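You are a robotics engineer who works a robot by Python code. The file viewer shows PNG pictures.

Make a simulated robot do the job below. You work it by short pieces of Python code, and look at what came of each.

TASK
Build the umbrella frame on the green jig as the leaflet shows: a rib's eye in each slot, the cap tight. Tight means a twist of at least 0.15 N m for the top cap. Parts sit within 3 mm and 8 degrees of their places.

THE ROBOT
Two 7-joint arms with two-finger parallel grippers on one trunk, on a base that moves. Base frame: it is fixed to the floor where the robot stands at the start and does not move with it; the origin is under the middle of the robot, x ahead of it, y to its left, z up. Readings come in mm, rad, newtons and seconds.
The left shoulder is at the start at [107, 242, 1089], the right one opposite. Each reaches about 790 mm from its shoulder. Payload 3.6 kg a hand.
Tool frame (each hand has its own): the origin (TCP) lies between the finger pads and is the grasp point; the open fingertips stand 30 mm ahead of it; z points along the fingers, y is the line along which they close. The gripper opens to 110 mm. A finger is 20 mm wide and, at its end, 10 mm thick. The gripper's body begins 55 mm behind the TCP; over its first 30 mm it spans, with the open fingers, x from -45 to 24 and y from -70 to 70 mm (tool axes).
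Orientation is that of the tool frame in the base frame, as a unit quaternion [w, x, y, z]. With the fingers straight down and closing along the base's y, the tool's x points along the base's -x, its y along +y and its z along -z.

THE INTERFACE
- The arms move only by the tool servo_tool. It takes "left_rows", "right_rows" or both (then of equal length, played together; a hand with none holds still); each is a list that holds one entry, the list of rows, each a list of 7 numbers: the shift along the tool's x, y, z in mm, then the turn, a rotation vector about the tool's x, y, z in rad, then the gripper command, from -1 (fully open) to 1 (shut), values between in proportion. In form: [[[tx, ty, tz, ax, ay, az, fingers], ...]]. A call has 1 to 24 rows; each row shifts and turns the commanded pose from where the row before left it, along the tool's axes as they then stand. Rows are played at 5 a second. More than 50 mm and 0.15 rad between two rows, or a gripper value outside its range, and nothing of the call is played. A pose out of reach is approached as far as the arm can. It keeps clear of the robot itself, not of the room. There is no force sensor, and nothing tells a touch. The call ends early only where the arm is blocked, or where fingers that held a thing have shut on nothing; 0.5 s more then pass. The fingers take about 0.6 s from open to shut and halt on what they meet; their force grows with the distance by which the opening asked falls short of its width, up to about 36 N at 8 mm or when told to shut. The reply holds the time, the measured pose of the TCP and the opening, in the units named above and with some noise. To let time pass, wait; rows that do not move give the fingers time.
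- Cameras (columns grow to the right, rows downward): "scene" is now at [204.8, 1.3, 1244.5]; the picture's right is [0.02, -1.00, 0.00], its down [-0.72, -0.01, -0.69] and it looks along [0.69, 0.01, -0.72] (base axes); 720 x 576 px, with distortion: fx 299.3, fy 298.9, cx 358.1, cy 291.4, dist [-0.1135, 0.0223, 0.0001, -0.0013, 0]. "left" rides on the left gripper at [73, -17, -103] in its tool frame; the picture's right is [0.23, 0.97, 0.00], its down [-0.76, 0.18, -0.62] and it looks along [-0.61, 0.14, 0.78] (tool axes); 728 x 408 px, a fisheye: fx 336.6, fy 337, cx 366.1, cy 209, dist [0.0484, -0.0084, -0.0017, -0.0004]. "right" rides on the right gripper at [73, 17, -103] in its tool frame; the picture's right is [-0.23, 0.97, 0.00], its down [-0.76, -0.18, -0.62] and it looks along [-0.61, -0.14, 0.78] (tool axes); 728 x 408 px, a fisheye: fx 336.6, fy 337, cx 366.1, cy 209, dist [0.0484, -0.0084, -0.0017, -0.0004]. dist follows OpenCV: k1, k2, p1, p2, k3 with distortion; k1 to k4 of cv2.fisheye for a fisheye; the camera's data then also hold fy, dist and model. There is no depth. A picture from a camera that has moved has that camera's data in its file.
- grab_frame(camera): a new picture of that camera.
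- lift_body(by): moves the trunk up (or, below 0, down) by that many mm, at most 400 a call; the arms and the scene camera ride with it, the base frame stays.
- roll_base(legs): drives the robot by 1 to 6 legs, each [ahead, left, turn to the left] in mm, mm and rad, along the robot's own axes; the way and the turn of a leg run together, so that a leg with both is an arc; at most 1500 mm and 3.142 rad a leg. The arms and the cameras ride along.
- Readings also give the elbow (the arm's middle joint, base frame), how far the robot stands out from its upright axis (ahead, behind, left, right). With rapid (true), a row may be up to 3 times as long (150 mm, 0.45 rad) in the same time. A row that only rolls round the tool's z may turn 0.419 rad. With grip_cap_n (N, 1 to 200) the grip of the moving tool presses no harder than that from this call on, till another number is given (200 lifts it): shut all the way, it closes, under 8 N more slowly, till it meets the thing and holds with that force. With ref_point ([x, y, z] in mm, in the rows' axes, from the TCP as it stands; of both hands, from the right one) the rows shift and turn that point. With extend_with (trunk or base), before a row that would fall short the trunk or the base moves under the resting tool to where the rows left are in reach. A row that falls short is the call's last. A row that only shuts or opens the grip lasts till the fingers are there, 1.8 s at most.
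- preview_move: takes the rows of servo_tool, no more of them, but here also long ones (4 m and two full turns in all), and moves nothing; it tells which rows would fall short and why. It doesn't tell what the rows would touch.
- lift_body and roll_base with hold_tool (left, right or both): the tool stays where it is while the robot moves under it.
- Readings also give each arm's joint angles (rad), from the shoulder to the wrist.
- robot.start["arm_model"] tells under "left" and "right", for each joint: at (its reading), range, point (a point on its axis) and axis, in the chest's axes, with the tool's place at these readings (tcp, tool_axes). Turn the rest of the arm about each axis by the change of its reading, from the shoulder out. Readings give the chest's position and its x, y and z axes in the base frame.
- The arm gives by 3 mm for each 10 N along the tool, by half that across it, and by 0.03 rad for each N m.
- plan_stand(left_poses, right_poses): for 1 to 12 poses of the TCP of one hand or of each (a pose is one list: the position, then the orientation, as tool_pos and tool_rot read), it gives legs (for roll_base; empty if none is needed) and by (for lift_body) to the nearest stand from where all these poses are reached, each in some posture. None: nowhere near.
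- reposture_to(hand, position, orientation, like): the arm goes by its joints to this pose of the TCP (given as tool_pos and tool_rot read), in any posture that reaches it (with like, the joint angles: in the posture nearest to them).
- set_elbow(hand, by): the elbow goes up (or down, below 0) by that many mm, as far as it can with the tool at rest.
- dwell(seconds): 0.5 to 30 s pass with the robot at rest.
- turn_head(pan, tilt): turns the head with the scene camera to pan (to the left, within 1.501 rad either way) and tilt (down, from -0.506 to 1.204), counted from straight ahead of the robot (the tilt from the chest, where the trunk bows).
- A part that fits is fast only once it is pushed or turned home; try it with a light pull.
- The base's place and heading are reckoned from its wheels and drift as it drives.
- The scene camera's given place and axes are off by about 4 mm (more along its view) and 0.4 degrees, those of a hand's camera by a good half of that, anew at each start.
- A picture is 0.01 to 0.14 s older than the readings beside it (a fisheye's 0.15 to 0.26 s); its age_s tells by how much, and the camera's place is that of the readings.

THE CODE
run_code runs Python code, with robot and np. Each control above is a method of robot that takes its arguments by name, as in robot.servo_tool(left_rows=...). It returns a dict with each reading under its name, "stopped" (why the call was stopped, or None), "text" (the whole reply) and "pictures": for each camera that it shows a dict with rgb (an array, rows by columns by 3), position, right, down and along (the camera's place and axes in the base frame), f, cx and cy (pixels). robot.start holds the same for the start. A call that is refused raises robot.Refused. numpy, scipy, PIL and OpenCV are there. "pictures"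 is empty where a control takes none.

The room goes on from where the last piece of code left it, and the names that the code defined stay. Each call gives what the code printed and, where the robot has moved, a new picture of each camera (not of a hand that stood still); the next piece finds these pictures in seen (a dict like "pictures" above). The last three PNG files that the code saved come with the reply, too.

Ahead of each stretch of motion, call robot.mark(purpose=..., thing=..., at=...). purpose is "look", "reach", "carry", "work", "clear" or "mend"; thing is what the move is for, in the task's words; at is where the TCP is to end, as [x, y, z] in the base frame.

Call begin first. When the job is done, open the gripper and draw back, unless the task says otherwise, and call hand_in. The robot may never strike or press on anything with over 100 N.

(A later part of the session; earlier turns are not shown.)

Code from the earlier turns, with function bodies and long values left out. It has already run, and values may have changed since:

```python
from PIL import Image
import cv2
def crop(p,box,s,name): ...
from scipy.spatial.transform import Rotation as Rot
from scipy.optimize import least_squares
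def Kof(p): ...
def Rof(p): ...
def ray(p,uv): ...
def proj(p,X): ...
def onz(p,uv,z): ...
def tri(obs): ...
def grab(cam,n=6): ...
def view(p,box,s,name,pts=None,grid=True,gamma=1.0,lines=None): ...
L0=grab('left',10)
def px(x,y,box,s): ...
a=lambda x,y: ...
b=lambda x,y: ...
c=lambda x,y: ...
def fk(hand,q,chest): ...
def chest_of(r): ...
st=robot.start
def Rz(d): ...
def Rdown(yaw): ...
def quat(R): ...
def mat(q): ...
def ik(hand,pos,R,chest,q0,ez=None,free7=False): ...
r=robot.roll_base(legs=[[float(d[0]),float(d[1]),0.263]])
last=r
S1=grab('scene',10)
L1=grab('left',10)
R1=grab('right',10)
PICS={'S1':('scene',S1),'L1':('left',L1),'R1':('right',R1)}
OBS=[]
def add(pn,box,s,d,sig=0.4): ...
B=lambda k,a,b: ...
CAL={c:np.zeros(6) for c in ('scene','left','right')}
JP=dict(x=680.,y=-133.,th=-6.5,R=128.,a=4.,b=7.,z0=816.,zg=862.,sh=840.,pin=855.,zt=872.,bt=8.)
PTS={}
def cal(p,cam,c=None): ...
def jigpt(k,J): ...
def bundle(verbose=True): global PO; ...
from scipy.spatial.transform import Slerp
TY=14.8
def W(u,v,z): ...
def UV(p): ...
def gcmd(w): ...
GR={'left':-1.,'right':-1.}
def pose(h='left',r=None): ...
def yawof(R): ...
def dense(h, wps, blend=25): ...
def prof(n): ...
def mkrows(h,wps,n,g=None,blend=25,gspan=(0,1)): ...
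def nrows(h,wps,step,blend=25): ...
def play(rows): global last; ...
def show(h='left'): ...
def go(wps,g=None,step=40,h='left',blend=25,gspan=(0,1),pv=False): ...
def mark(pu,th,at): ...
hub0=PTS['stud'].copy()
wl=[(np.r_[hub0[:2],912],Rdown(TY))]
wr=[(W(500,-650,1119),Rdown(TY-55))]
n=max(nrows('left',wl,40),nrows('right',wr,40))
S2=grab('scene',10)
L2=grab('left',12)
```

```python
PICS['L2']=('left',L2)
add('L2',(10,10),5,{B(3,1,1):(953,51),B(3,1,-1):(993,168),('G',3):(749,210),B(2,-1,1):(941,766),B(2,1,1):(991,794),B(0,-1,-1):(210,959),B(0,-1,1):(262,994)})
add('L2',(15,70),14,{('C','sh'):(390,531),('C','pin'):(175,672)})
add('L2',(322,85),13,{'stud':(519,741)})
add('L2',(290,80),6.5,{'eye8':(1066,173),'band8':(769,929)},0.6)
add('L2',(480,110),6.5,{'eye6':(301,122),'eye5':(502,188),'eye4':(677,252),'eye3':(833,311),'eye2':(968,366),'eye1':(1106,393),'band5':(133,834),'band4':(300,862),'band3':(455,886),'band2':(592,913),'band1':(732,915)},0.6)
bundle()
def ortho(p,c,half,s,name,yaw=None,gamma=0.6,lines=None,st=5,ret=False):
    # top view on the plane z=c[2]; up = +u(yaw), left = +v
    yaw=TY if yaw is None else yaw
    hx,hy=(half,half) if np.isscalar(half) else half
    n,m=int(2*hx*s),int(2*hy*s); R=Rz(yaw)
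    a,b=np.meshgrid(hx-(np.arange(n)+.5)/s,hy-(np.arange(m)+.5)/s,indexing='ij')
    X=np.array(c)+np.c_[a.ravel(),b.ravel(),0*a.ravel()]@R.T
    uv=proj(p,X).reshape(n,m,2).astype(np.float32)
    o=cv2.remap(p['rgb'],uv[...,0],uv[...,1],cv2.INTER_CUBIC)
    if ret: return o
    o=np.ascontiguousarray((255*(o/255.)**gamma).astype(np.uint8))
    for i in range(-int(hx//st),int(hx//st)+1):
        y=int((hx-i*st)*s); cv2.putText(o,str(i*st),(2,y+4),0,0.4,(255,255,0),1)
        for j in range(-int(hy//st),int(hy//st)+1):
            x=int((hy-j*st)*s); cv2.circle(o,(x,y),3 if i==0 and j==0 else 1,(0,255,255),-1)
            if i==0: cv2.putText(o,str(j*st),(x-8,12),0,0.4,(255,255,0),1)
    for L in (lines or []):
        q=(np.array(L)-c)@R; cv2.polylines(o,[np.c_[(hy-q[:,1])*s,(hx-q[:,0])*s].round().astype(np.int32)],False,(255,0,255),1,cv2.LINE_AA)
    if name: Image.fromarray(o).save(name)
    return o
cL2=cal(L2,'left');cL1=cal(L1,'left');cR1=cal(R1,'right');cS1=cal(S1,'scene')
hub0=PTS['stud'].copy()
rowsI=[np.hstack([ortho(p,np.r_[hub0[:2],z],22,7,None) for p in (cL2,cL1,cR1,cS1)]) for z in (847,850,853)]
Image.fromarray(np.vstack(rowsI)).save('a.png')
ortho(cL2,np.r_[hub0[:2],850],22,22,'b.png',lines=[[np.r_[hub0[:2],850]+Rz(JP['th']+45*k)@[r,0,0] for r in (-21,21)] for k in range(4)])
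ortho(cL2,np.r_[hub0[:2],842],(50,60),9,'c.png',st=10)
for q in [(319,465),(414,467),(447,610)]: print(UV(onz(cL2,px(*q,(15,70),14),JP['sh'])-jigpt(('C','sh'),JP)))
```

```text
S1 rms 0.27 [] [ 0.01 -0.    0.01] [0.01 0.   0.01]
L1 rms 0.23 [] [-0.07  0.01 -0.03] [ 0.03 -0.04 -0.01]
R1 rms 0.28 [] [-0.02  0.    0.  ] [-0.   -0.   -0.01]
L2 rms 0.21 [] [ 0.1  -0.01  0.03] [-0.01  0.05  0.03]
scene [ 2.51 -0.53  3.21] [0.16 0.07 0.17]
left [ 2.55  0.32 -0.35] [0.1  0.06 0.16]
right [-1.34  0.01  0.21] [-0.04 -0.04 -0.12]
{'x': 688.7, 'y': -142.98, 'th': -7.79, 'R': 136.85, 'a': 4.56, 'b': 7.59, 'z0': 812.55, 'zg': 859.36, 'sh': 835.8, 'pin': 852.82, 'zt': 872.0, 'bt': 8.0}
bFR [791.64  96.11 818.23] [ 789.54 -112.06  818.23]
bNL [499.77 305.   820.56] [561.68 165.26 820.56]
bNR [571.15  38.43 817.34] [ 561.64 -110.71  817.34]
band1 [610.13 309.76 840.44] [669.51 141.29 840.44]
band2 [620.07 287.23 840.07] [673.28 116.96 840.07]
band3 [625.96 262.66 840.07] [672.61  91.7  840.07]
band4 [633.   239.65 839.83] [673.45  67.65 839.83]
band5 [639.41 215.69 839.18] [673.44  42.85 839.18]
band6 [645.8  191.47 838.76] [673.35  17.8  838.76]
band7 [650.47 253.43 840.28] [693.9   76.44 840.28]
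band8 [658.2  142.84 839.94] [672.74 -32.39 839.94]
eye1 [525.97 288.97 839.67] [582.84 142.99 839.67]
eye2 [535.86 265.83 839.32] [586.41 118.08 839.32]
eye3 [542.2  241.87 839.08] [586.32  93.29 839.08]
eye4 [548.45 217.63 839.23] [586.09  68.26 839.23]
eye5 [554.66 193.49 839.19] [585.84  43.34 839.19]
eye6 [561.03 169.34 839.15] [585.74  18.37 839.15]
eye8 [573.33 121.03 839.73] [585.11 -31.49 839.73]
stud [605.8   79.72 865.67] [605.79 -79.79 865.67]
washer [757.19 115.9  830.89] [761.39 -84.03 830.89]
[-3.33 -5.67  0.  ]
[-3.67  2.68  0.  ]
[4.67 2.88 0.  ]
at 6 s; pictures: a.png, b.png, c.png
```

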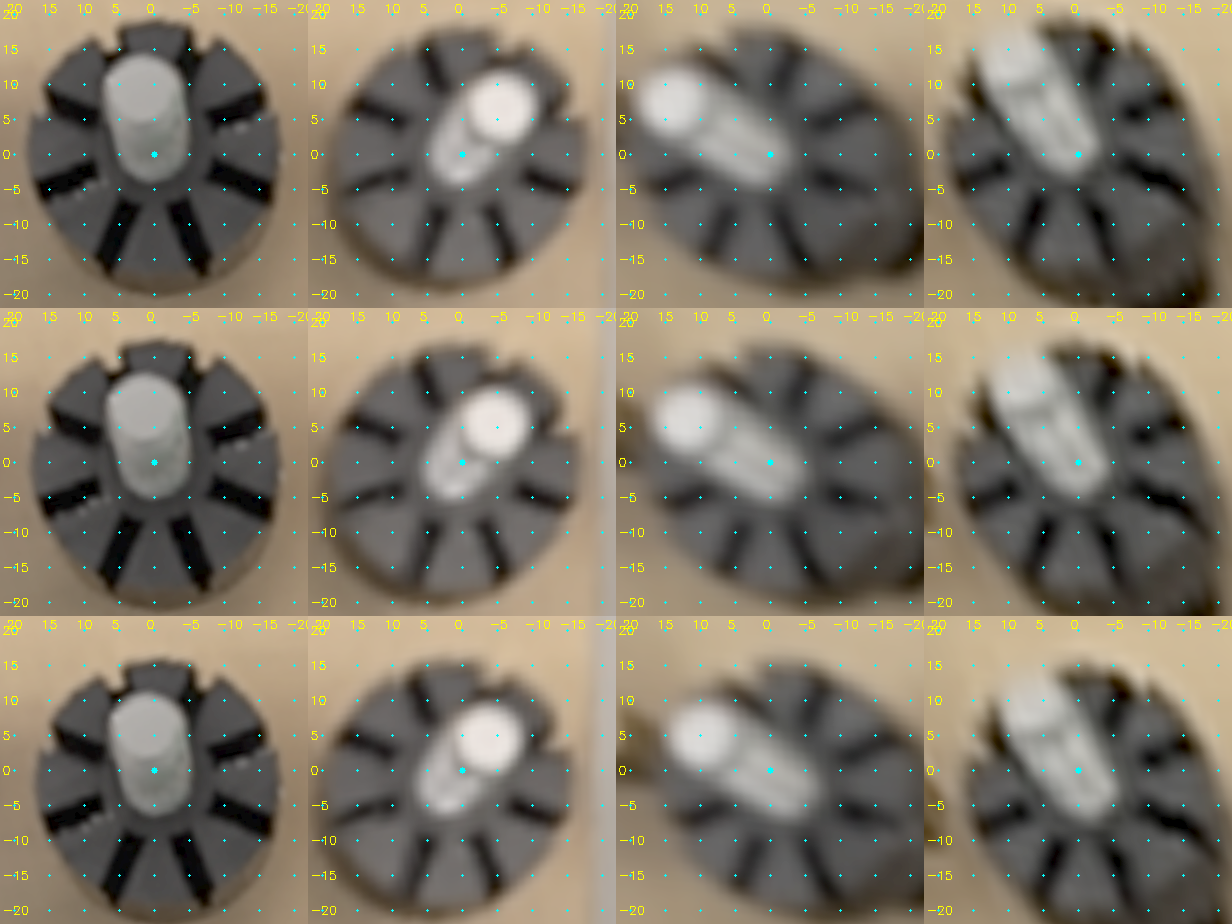

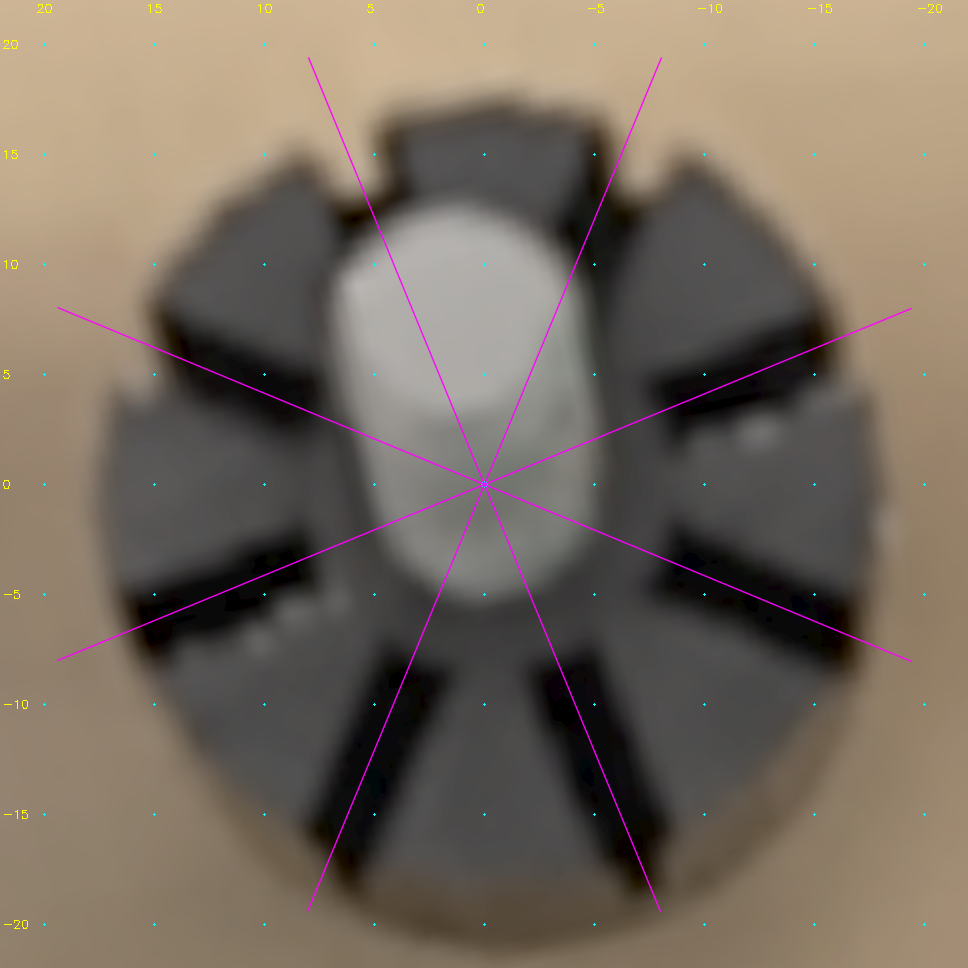

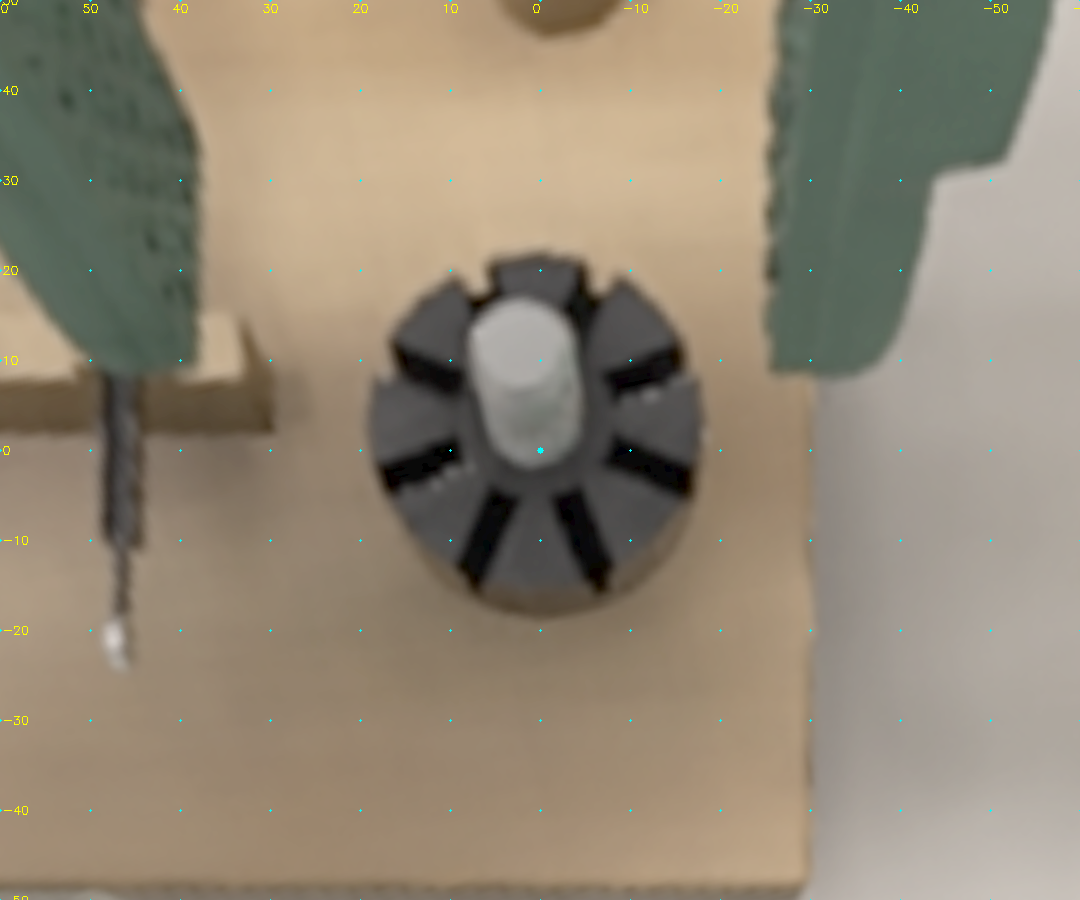

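```python
ps=[robot.grab_frame(camera='left')['pictures']['left'] for i in range(5)]
for p in ps: print(p['position'],p['along'].round(4).tolist(),p['age_s'])
MT=[];MR=[]
for r_,p_ in ((st,L0),(r,L1),(last,L2)):
    t,R=pose('left',r_); MT.append(R.T@(p_['position']-t)); MR.append(R.T@Rof(p_)); print(MT[-1],MR[-1].T.round(4).tolist())
MOUNT_T=np.array([72.8,-17.3,-102.6]); MOUNT_R=Rof(dict(right=[.227,.9739,0],down=[-.7625,.178,-.622],along=[-.606,.141,.783]))
def toolof(p):
    R=Rof(p)@MOUNT_R.T; return p['position']-R@MOUNT_T,R
def intool(p):
    q=dict(p); q['position']=MOUNT_T; q['right'],q['down'],q['along']=MOUNT_R.T; return cal(q,'left')
tL=intool(L2)
for q in [(165,315),(858,466),(778,680)]: print(onz(tL,px(*q,(290,80),6.5),30))
view(L1,(200,100,270,170),12,'a.png',gamma=0.6);view(L1,(455,155,525,225),12,'b.png',gamma=0.6)
```

```text
[ 538.4   42.9 1016.8] [0.5492, 0.2913, -0.7833] 0.18
[ 538.4   42.9 1016.8] [0.5492, 0.2913, -0.7833] 0.18
[ 538.4   42.9 1016.8] [0.5492, 0.2913, -0.7833] 0.18
[ 538.4   42.9 1016.8] [0.5492, 0.2913, -0.7833] 0.18
[ 538.4   42.9 1016.8] [0.5492, 0.2913, -0.7833] 0.18
[  72.64  -17.65 -102.9 ] [[0.2245, 0.9745, 0.0003], [-0.7629, 0.1759, -0.6222], [-0.6063, 0.1394, 0.7829]]
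[  72.1   -16.42 -103.06] [[0.2272, 0.9738, 0.0026], [-0.7607, 0.1791, -0.6239], [-0.6081, 0.1398, 0.7815]]
[  72.69  -16.98 -103.83] [[0.2267, 0.974, 0.0018], [-0.7612, 0.1784, -0.6235], [-0.6075, 0.14, 0.7819]]
[  9.23 -22.33  30.  ]
[ 8.66 26.14 30.  ]
[-9.83 26.   30.  ]
at 6 s; pictures: a.png, b.png
```

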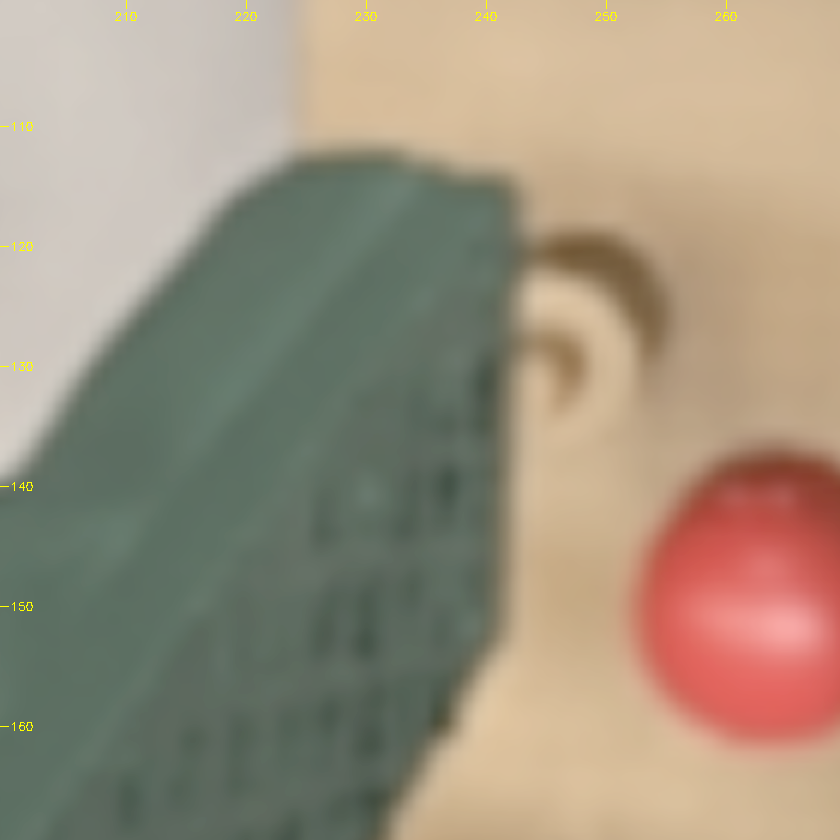

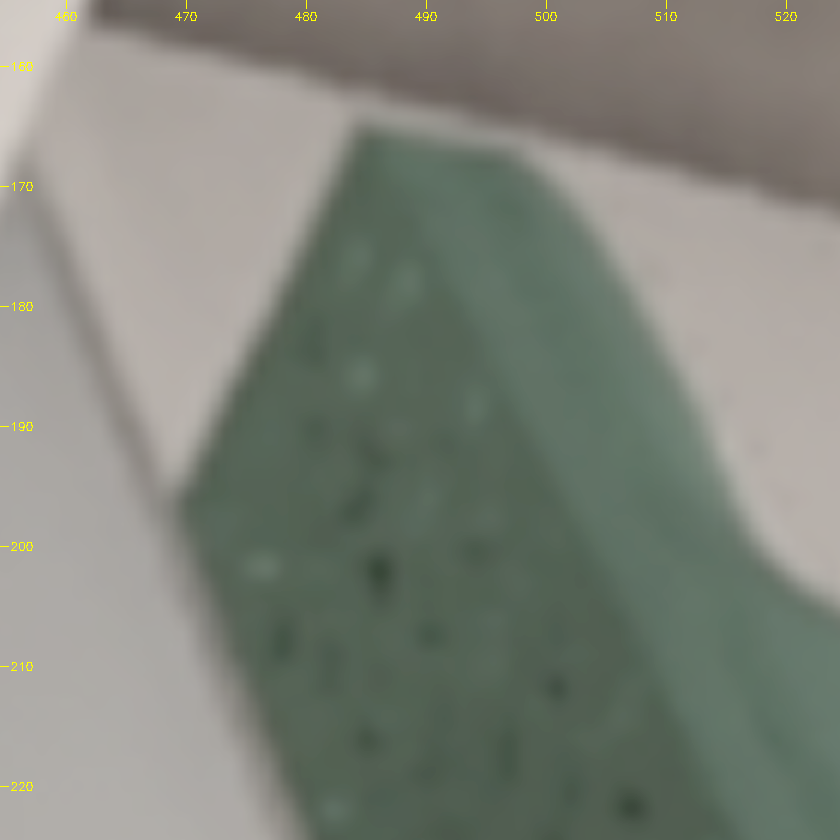

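```python
MOUNT_T=np.array([72.6,-17.05,-103.2])
FOB=[(1,-1,45.9,px(165,315,(290,80),6.5)),(1,1,45.9,px(858,464,(290,80),6.5)),(-1,1,45.9,px(778,680,(290,80),6.5)),
     (1,-1,110,px(519,180,(200,100),12)),(-1,-1,110,px(500,640,(200,100),12)),(1,1,110,px(355,120,(455,155),12)),(-1,1,110,px(172,505,(455,155),12))]
JP.update(fx=9.2,fe=1.,fz=30.)
FL=[]  # groups of points known to be level
def bundle(verbose=True,showpts=True):
    global PO,SOL
    names=sorted({o[1] for o in OBS if isinstance(o[1],str)})
    names=[n for n in names if sum(o[1]==n for o in OBS)>1]
    for n in names:
        if n not in PTS: PTS[n]=tri([(PICS[o[0]][1],o[2]) for o in OBS if o[1]==n])[0]
    cams=list(CAL); jk=list(JP); pn=list(PICS)
    j0=np.array([JP[k] for k in jk])
    x0=np.r_[np.concatenate([CAL[c] for c in cams]),j0,np.concatenate([PTS[n] for n in names]),np.zeros(6*len(pn))]
    ob={p:[o for o in OBS if o[0]==p and (not isinstance(o[1],str) or o[1] in names)] for p in pn}
    tq=dict(L2); tq['position']=MOUNT_T; tq['right'],tq['down'],tq['along']=MOUNT_R.T
    def un(x):
        C={c:x[6*i:6*i+6] for i,c in enumerate(cams)}; J=dict(zip(jk,x[18:18+len(jk)])); o=18+len(jk)
        Pp={n:x[o+3*i:o+3*i+3] for i,n in enumerate(names)}; o+=3*len(names)
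        return C,J,Pp,{p:x[o+6*i:o+6*i+6] for i,p in enumerate(pn)}
    def f(x,rep=False):
        C,J,Pp,D=un(x); res=[]
        for p in pn:
            cam,pic=PICS[p]
            if ob[p]:
                q=cal(pic,cam,C[cam]+D[p])
                X=np.array([Pp[o[1]] if isinstance(o[1],str) else jigpt(o[1],J) for o in ob[p]])
                e=proj(q,X)-np.array([o[2] for o in ob[p]])
                res.append((e/np.array([o[3] for o in ob[p]])[:,None]).ravel())
                if rep: print(p,'rms %.2f'%np.sqrt((e**2).mean()),[(o[1],ee.round(1)) for o,ee in zip(ob[p],e) if np.abs(ee).max()>1.2],D[p][:3],np.degrees(D[p][3:]))
            res.append(D[p]/np.array([.2,.2,.2,.001,.001,.001]))
        e=proj(cal(tq,'left',C['left']),[[a*J['fx'],b*(g/2+J['fe']),J['fz']] for a,b,g,uv in FOB])-np.array([o[3] for o in FOB])
        if rep: print('fingers',e.round(1).tolist())
        res.append(e.ravel()/0.5); res.append([(J['fz']-30)/0.7])
        for c in cams: res.append(C[c]/(np.array([3,3,4,.005,.005,.005])*(1 if c=='scene' else 0.6)))
        res.append((x[18:18+len(jk)]-j0)/100)
        return np.concatenate(res)
    s=least_squares(f,x0,loss='soft_l1',f_scale=2,x_scale='jac'); SOL=s
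    C,J,Pp,PO=un(s.x); CAL.update(C);JP.update(J);PTS.update(Pp)
    if verbose:
        f(s.x,True)
        for c in cams: print(c,C[c][:3],np.degrees(C[c][3:]))
        print({k:round(float(v),2) for k,v in J.items()})
        if showpts:
            for n in names: print(n,Pp[n],UV(Pp[n]))
bundle()
```

```text
S1 rms 0.27 [] [ 0.02 -0.    0.01] [0.01 0.   0.  ]
L1 rms 0.23 [] [-0.08  0.   -0.02] [ 0.03 -0.04 -0.01]
R1 rms 0.28 [] [-0.03 -0.    0.01] [-0.   -0.01 -0.02]
L2 rms 0.21 [] [0.12 0.01 0.02] [-0.02  0.05  0.03]
fingers [[-0.5, -0.3], [-0.1, -1.0], [-0.3, 0.0], [0.1, 0.7], [0.3, -0.1], [0.3, 0.5], [0.1, 0.0]]
scene [ 4.14 -0.06  3.62] [0.15 0.07 0.13]
left [ 0.75 -0.64 -0.36] [0.11 0.08 0.12]
right [-2.76 -0.14  0.8 ] [-0.03 -0.06 -0.17]
{'x': 688.84, 'y': -144.65, 'th': -7.76, 'R': 136.75, 'a': 4.56, 'b': 7.59, 'z0': 812.19, 'zg': 858.98, 'sh': 835.42, 'pin': 852.44, 'zt': 872.0, 'bt': 8.0, 'fx': 9.56, 'fe': 1.24, 'fz': 29.83}
bFR [791.6   94.34 817.75] [ 789.43 -111.    817.75]
bNL [499.77 303.   819.93] [560.59 165.28 819.93]
bNR [571.26  36.55 816.96] [ 561.64 -110.59  816.96]
band1 [610.08 307.8  839.85] [668.47 141.75 839.85]
band2 [620.05 285.29 839.46] [672.35 117.44 839.46]
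band3 [625.94 260.73 839.49] [671.78  92.18 839.49]
band4 [632.99 237.73 839.25] [672.72  68.15 839.25]
band5 [639.41 213.78 838.62] [672.8   43.35 838.62]
band6 [645.8  189.57 838.22] [672.8   18.31 838.22]
band7 [650.46 251.52 839.67] [693.13  77.02 839.67]
band8 [658.22 140.94 839.43] [672.39 -31.87 839.43]
eye1 [525.97 286.96 839.09] [581.82 143.09 839.09]
eye2 [535.88 263.84 838.73] [585.5  118.2  838.73]
eye3 [542.22 239.88 838.51] [585.51  93.42 838.51]
eye4 [548.49 215.65 838.67] [585.38  68.39 838.67]
eye5 [554.71 191.52 838.64] [585.23  43.47 838.64]
eye6 [561.09 167.38 838.61] [585.23  18.5  838.61]
eye8 [573.4  119.08 839.25] [584.8  -31.34 839.25]
stud [605.87  77.81 865.23] [605.65 -79.54 865.23]
washer [757.15 114.1  830.41] [761.18 -83.1  830.41]
at 6 s; pictures: none, as the robot has not moved
```

```python
MTS=[]
def pose(h='left',r=None):
    if h=='left' and r is None:
        return toolof(robot.grab_frame(camera='left')['pictures']['left'])
    r=r or last; return np.array(r[h+'_tool_pos'],float),mat(r[h+'_tool_rot'])
def show(h='left'):
    p,R=pose(h)
    if h=='left':
        t,Rr=pose(h,last); MTS.append(np.r_[R.T@(t-p),Rot.from_matrix(R.T@Rr).as_rotvec()])
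    print(h,'t',last['time_s'],'pos',p,'uv',UV(p),'yaw %.2f'%yawof(R),'z',R[:,2].round(4).tolist(),'gap',last[h+'_finger_gap'],'q',np.array(last[h+'_joint angles']),'elbow',last[h+'_elbow'])
def grip(g,h='left',**k):
    global last
    last=robot.servo_tool(**{h+'_rows':[[[0,0,0,0,0,0,float(g)]]]},**k); GR[h]=g
    if last['stopped']: print('STOPPED',last['stopped'])
    show(h)
hub0=PTS['stud'].copy()
mark('reach','hub (the slotted notch)',np.r_[hub0[:2],868.5])
go([(np.r_[hub0[:2],868.5],Rdown(TY))],step=22)
L3=grab('left',10)
view(L3,(280,100,470,260),6.5,'a.png',gamma=0.6)
ortho(cal(L3,'left'),np.r_[hub0[:2],849.3],26,18,'b.png',lines=[[np.r_[hub0[:2],849.3]+Rz(JP['th']+45*k)@[r_,0,0] for r_ in (-21,21)] for k in range(4)])
```

```text
left t 6.9 pos [605.14  78.86 866.41] uv [605.21 -78.34 866.41] yaw 14.92 z [0.0018, -0.003, -1.0] gap 45.8 q [ 1.79  0.78 -1.64  1.98  2.08 -1.8   1.77] elbow [415.9, 300.3, 1082.3]
at 7 s; pictures: scene, left, a.png, b.png
```

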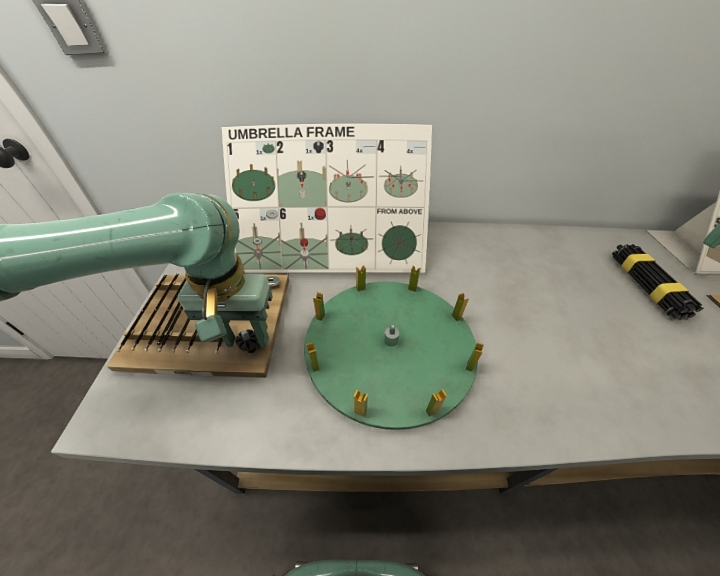

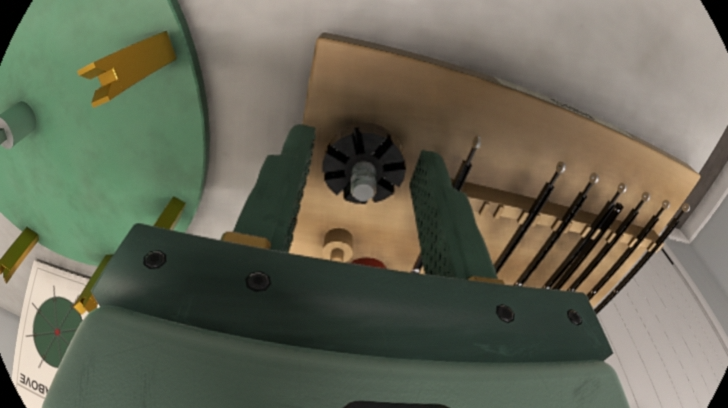

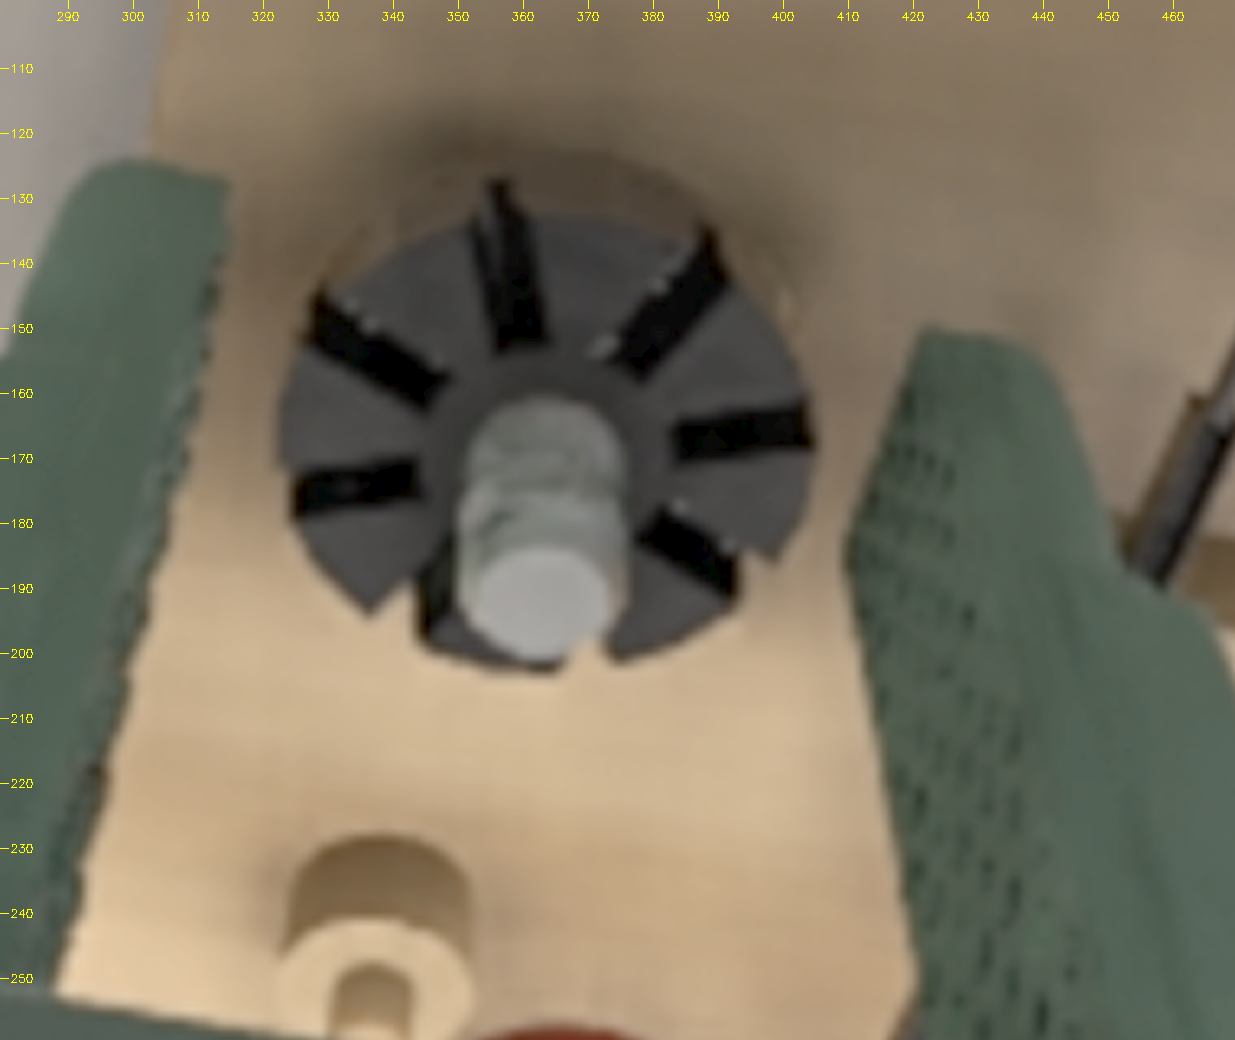

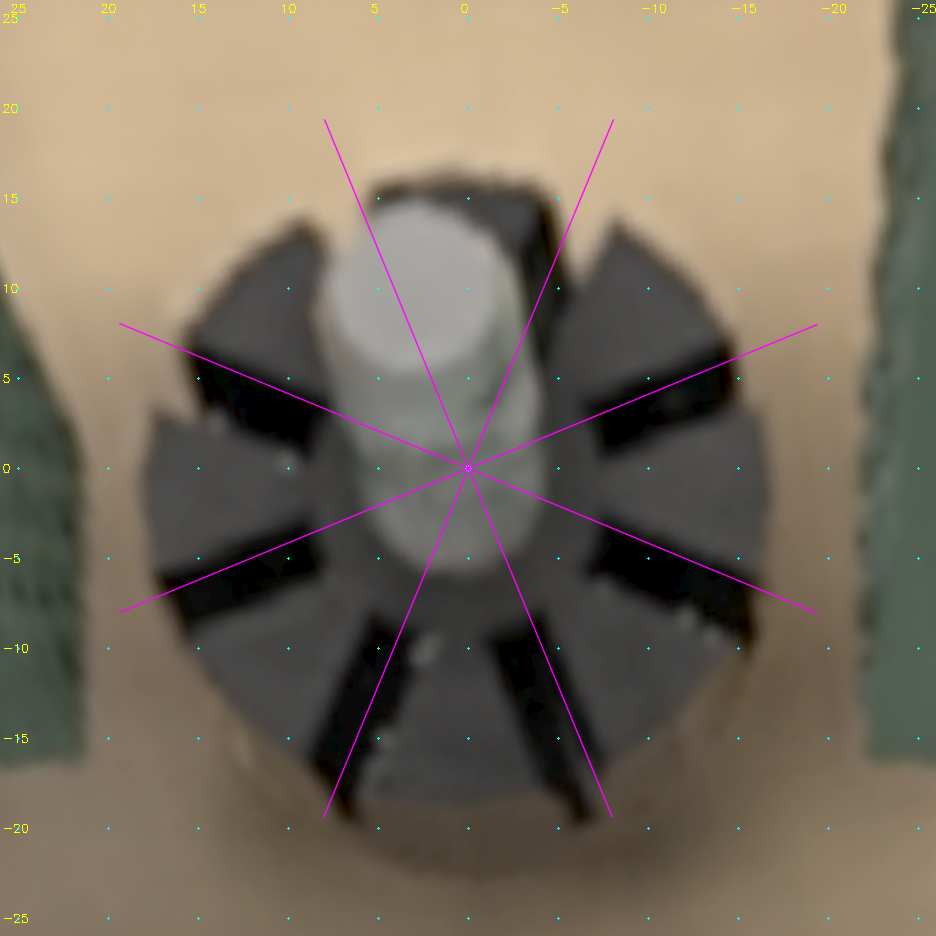

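```python
print(last['text']); print(toolof(L2)[0],toolof(L2)[1].round(4).tolist()); print(toolof(L1)[0],toolof(L1)[1].round(4).tolist())
for r_,p_ in ((st,L0),(r,L1),(last,L3)):
    f_=fk('left',r_['left_joint angles'],chest_of(r_)); t_=toolof(p_); s_=pose('left',r_)
    print(f_[0]-t_[0],1000*Rot.from_matrix(f_[1]@t_[1].T).as_rotvec(),s_[0]-t_[0],1000*Rot.from_matrix(s_[1]@t_[1].T).as_rotvec())
view(L3,(0,20,220,290),4.5,'a.png',gamma=0.7)
view(L3,(450,120,710,320),5,'b.png',gamma=0.6)
view(L3,(300,20,360,60),10,'c.png',gamma=0.6)
```

```text
time_s: 6.9
left_tool_pos: [606.3, 78.6, 869.2]
left_tool_rot: [0.0, -0.13, 0.991, -0.002]
left_finger_gap: 45.8
left_joint angles: [1.794, 0.775, -1.644, 1.979, 2.084, -1.799, 1.775]
left_elbow: [415.9, 300.3, 1082.3]
right_tool_pos: [649.5, -499.3, 1119.5]
right_tool_rot: [0.0, 0.341, 0.94, 0.0]
right_finger_gap: 110.2
right_joint angles: [2.906, 1.311, -2.039, 1.976, -2.21, 2.679, -2.615]
right_elbow: [484.0, -694.9, 1177.5]
left joints allow a turn about the tool's z of: [5.236, -1.571]
trunk travel left (down, up): [-207.0, 556.0]
robot x, y, heading: [186.5, -217.7, 0.254]
stands out: [535.0, 327.0, 503.0, 607.0]
chest position: [271.4, -195.2, 1094.5]
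chest axes: [[0.9393, 0.2414, -0.2438], [-0.2489, 0.9685, 0.0001], [0.2361, 0.0606, 0.9698]]
head pan, tilt: [0.016, 0.805]
[604.15  77.96 913.56] [[-0.9678, -0.2516, -0.0021], [-0.2516, 0.9678, 0.0028], [0.0014, 0.0033, -1.0]]
[ 533.96  181.54 1078.64] [[-0.9682, -0.2502, 0.0013], [-0.2502, 0.9682, -0.0013], [-0.0009, -0.0015, -1.0]]
[0.79 0.29 0.42] [-0.13 -1.01  2.5 ] [-0.03  0.8   0.29] [0.06 0.14 2.63]
[-0.09 -1.42  1.8 ] [0.53 0.01 0.07] [-0.66 -0.64 -0.04] [ 1.    3.24 -0.17]
[ 0.62 -2.05  2.88] [-2.   -0.11 -2.32] [ 1.16 -0.26  2.79] [-0.96  1.25  0.42]
at 7 s; pictures: a.png, b.png, c.png
```

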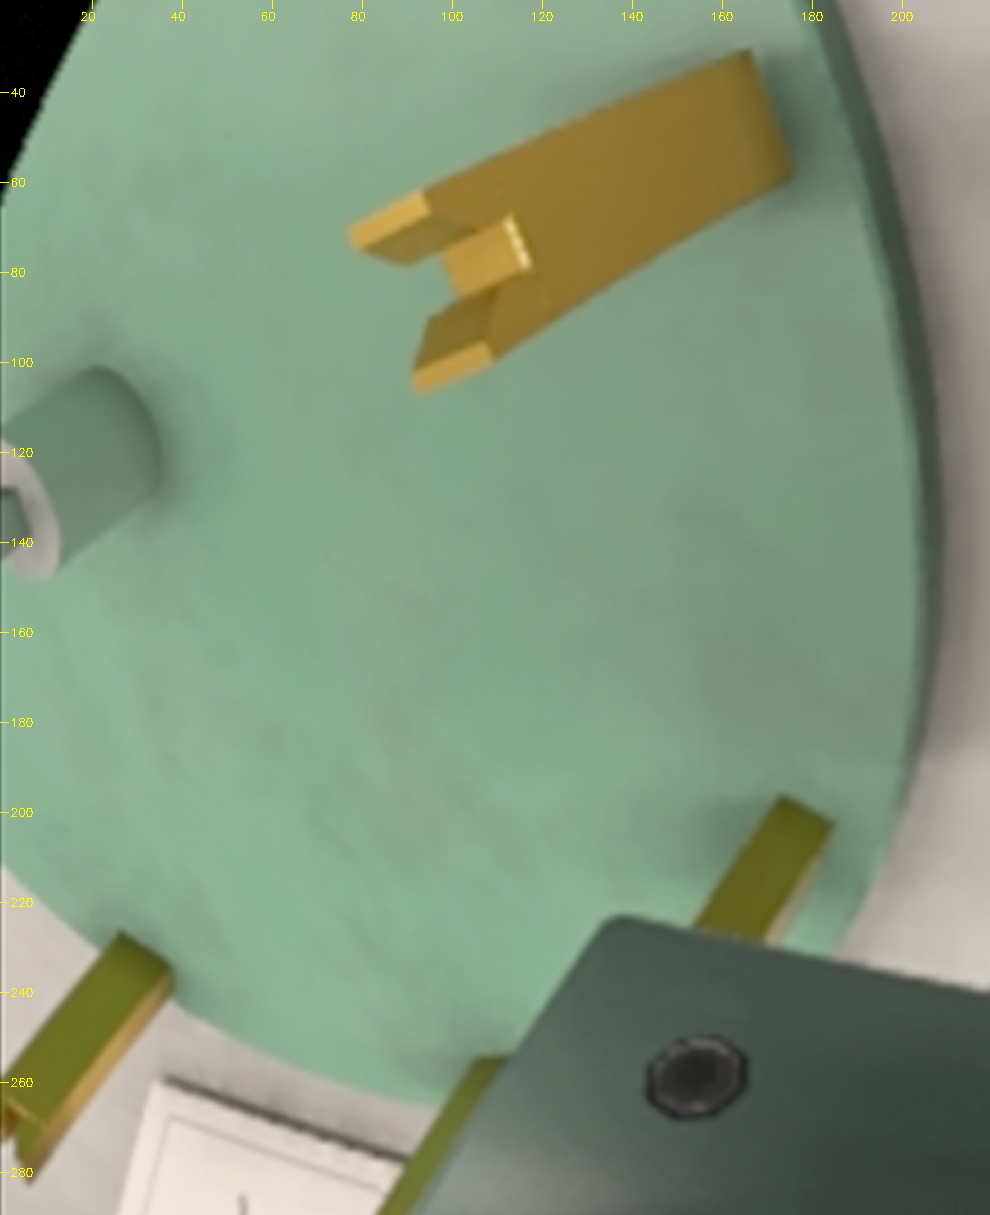

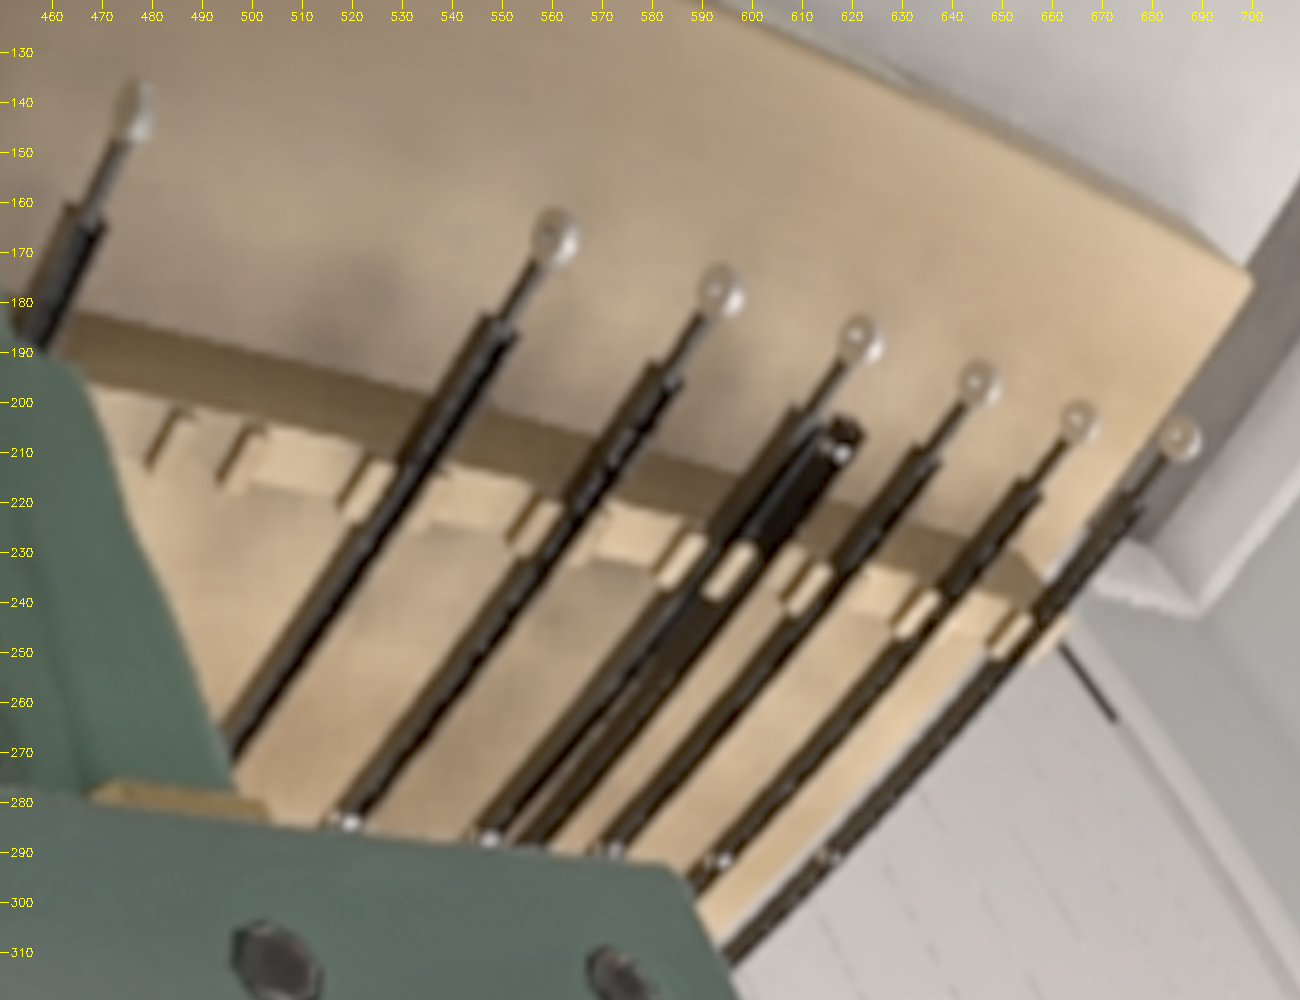

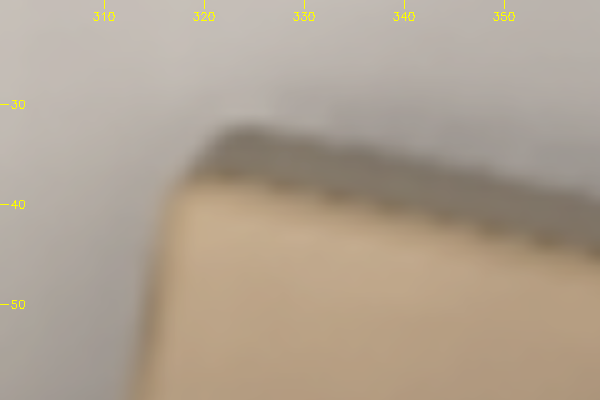

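```python
print(last['pictures'].keys())
for p_ in ([last['pictures']['left']] if 'left' in last['pictures'] else [])+[seen['left'],L3,grab('left',1)]: print(toolof(p_)[0],toolof(p_)[1][:,2].round(4).tolist(),p_['age_s'])
print(robot.grab_frame(camera='left').keys())
PICS['L3']=('left',L3)
add('L3',(0,20),4.5,{B(3,1,1):(749,47),B(3,1,-1):(796,174),('G',3):(485,257),B(2,-1,1):(782,793),B(2,1,1):(835,822),B(0,-1,-1):(121,930),B(0,-1,1):(172,967)})
add('L3',(280,100),6.5,{'stud':(541,602)})
add('L3',(450,120),5,{'eye8':(133,111),'eye6':(555,238),'eye5':(720,293),'eye4':(860,341),'eye3':(979,385),'eye2':(1079,423),'eye1':(1180,439),'band1':(829,857),'bNL':(1256,282)},0.6)
def resect(pn,p=None):
    cam,pic=PICS[pn]; ob=[o for o in OBS if o[0]==pn and (not isinstance(o[1],str) or o[1] in PTS)]
    X=np.array([PTS[o[1]] if isinstance(o[1],str) else jigpt(o[1],JP) for o in ob]); uv=np.array([o[2] for o in ob])
    s=least_squares(lambda d:(proj(cal(cal(pic,cam,d),cam),X)-uv).ravel(),np.zeros(6),x_scale='jac')
    print(pn,'rms',np.sqrt((s.fun**2).mean()),'tool by picture',toolof(cal(pic,cam,s.x))[0],toolof(cal(pic,cam,s.x))[1][:,2].round(4).tolist(),'stated',toolof(pic)[0])
resect('L3');resect('L2')
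```

```text
dict_keys([])
[605.14  78.86 866.41] [0.0018, -0.003, -1.0] 0.167
[605.14  78.86 866.41] [0.0018, -0.003, -1.0] 0.167
[605.14  78.86 866.41] [0.0018, -0.003, -1.0] 0.167
dict_keys(['stopped', 'text', 'taken', 'pictures'])
L3 rms 0.46551210156731965 tool by picture [604.81  78.12 869.03] [0.003, -0.003, -1.0] stated [605.14  78.86 866.41]
L2 rms 0.20333605593408935 tool by picture [604.07  78.17 913.56] [-0.0018, 0.0042, -1.0] stated [604.15  77.96 913.56]
at 7 s; pictures: none, as the robot has not moved
```

```python
def pose(h='left',r=None):
    r=r or last; return np.array(r[h+'_tool_pos'],float),mat(r[h+'_tool_rot'])
def repose(p,t,R,w=0.15):
    q=dict(p); q['stated']=p.get('stated') or toolof(p); t2,R2=q['stated']; q['read']=(t,R)
    t=t+w*(t2-t); R=Rot.from_rotvec(0.35*Rot.from_matrix(R2@R.T).as_rotvec()).as_matrix()@R
    q['position']=t+R@MOUNT_T; q['right'],q['down'],q['along']=(R@MOUNT_R).T; return q
R_=Rof(L2)@MR[2].T; L2=repose(L2,L2['position']-R_@MT[2],R_); L1=repose(L1,*pose('left',r)); L3=repose(L3,*pose())
for n_ in ('L1','L2','L3'): PICS[n_]=('left',globals()[n_])
def gl(n=8): return repose(grab('left',n),*pose())
import inspect
SIGP={'left':[.4,.4,.4,.0015,.0015,.0015],'right':[1,1,1,.002,.002,.002],'scene':[.5,.5,.5,.001,.001,.001]}
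def bundle(verbose=True,showpts=True):
    global PO,SOL
    names=sorted({o[1] for o in OBS if isinstance(o[1],str)})
    names=[n for n in names if sum(o[1]==n for o in OBS)>1]
    for n in names:
        if n not in PTS: PTS[n]=tri([(PICS[o[0]][1],o[2]) for o in OBS if o[1]==n])[0]
    cams=list(CAL); jk=list(JP); pn=list(PICS)
    j0=np.array([JP[k] for k in jk])
    x0=np.r_[np.concatenate([CAL[c] for c in cams]),j0,np.concatenate([PTS[n] for n in names]),np.zeros(6*len(pn))]
    ob={p:[o for o in OBS if o[0]==p and (not isinstance(o[1],str) or o[1] in names)] for p in pn}
    tq=dict(L2); tq['position']=MOUNT_T; tq['right'],tq['down'],tq['along']=MOUNT_R.T
    def un(x):
        C={c:x[6*i:6*i+6] for i,c in enumerate(cams)}; J=dict(zip(jk,x[18:18+len(jk)])); o=18+len(jk)
        Pp={n:x[o+3*i:o+3*i+3] for i,n in enumerate(names)}; o+=3*len(names)
        return C,J,Pp,{p:x[o+6*i:o+6*i+6] for i,p in enumerate(pn)}
    def f(x,rep=False):
        C,J,Pp,D=un(x); res=[]
        for p in pn:
            cam,pic=PICS[p]
            if ob[p]:
                q=cal(pic,cam,C[cam]+D[p])
                X=np.array([Pp[o[1]] if isinstance(o[1],str) else jigpt(o[1],J) for o in ob[p]])
                e=proj(q,X)-np.array([o[2] for o in ob[p]])
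                res.append((e/np.array([o[3] for o in ob[p]])[:,None]).ravel())
                if rep: print(p,'rms %.2f'%np.sqrt((e**2).mean()),[(o[1],ee.round(1)) for o,ee in zip(ob[p],e) if np.abs(ee).max()>1.2],D[p][:3],np.degrees(D[p][3:]))
            if cam=='left':
                dt=toolof(cal(pic,cam,D[p]))[0]-toolof(pic)[0]; res.append(np.r_[dt,D[p][3:]]/SIGP[cam])
            else: res.append(D[p]/SIGP[cam])
        e=proj(cal(tq,'left',C['left']),[[a*J['fx'],b*(g/2+J['fe']),J['fz']] for a,b,g,uv in FOB])-np.array([o[3] for o in FOB])
        if rep: print('fingers',e.round(1).tolist())
        res.append(e.ravel()/0.5); res.append([(J['fz']-30)/0.7])
        for c in cams: res.append(C[c]/(np.array([3,3,4,.005,.005,.005])*(1 if c=='scene' else 0.6)))
        res.append((x[18:18+len(jk)]-j0)/100)
        return np.concatenate(res)
    s=least_squares(f,x0,loss='soft_l1',f_scale=2,x_scale='jac',max_nfev=12); SOL=s
    C,J,Pp,PO=un(s.x); CAL.update(C);JP.update(J);PTS.update(Pp)
    if verbose:
        f(s.x,True)
        for c in cams: print(c,C[c][:3],np.degrees(C[c][3:]))
        print({k:round(float(v),2) for k,v in J.items()})
        if showpts:
            for n in names: print(n,Pp[n],UV(Pp[n]))
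bundle()
def show(h='left'):
    p,R=pose(h)
    print(h,'t',last['time_s'],'pos',p,'uv',UV(p),'yaw %.2f'%yawof(R),'z',R[:,2].round(3).tolist(),'gap',last[h+'_finger_gap'],'q',np.array(last[h+'_joint angles']),'elbow',last[h+'_elbow'],'R',last['right_tool_pos'])
```

```text
S1 rms 0.28 [] [0.09 0.   0.06] [0.01 0.   0.  ]
L1 rms 0.25 [] [-0.11  0.32  0.21] [ 0.   -0.03 -0.03]
R1 rms 0.27 [] [-0.53 -0.06  0.19] [-0.02 -0.01 -0.07]
L2 rms 0.22 [] [0.24 0.36 0.1 ] [-0.02  0.02  0.02]
L3 rms 0.23 [] [ 0.2  -0.89 -0.53] [0.01 0.02 0.04]
fingers [[-0.5, -0.3], [-0.0, -0.9], [-0.3, 0.0], [0.1, 0.6], [0.3, -0.1], [0.2, 0.6], [0.0, 0.0]]
scene [4.13 0.04 4.2 ] [0.16 0.01 0.1 ]
left [ 0.66 -0.95 -0.55] [-0.02  0.12  0.07]
right [-1.88 -0.2   1.15] [-0.04 -0.02 -0.16]
{'x': 689.06, 'y': -144.12, 'th': -7.69, 'R': 136.67, 'a': 4.56, 'b': 7.64, 'z0': 812.02, 'zg': 859.04, 'sh': 835.15, 'pin': 852.14, 'zt': 872.0, 'bt': 8.0, 'fx': 9.57, 'fe': 1.27, 'fz': 29.77}
bFR [791.6   94.81 817.74] [ 789.56 -110.55  817.74]
bNL [499.46 302.41 821.58] [560.14 164.79 821.58]
bNR [571.32  36.74 816.96] [ 561.75 -110.42  816.96]
band1 [610.27 308.43 839.4 ] [668.81 142.3  839.4 ]
band2 [619.99 285.72 839.2 ] [672.4  117.86 839.2 ]
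band3 [625.9  261.1  839.28] [671.83  92.55 839.28]
band4 [632.94 238.05 839.07] [672.75  68.47 839.07]
band5 [639.36 214.06 838.46] [672.83  43.63 838.46]
band6 [645.75 189.82 838.12] [672.82  18.57 838.12]
band7 [650.42 251.9  839.46] [693.19  77.39 839.46]
band8 [658.17 141.17 839.37] [672.39 -31.64 839.37]
eye1 [525.89 287.35 838.68] [581.85 143.48 838.68]
eye2 [535.76 264.14 838.37] [585.46 118.52 838.37]
eye3 [542.11 240.06 838.33] [585.45  93.61 838.33]
eye4 [548.44 215.87 838.33] [585.39  68.61 838.33]
eye5 [554.74 191.69 838.4 ] [585.31  43.62 838.4 ]
eye6 [561.08 167.5  838.47] [585.26  18.62 838.47]
eye8 [573.57 119.13 838.67] [584.97 -31.34 838.67]
stud [605.72  78.03 865.48] [605.55 -79.29 865.48]
washer [757.13 114.49 830.42] [761.26 -82.71 830.42]
at 7 s; pictures: none, as the robot has not moved
```

```python
grip(1)
L4=gl()
def hubfit_view(p,c,name,th=None,s=20,half=24):
    th=JP['th'] if th is None else th
    ln=[[c+Rz(th+45*k)@[r_,w,0] for r_,w in ((17.3,1.7),(8.5,1.7),(8.5,-1.7),(17.3,-1.7))] for k in range(8)]
    ln.append([c+Rz(a_)@[17.4,0,0] for a_ in range(0,361,5)])
    return ortho(p,c,half,s,name,lines=ln)
hubfit_view(cal(L4,'left'),np.r_[PTS['stud'][:2],849.5],'a.png');
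```

```text
left t 7.6 pos [606.4  78.8 868.8] uv [606.41 -78.72 868.8 ] yaw 14.95 z [-0.001, -0.006, -1.0] gap 34.8 q [ 1.79  0.78 -1.64  1.98  2.08 -1.8   1.77] elbow [417.3, 296.7, 1082.7] R [649.6, -499.2, 1119.4]
at 8 s; pictures: scene, left, a.png
```

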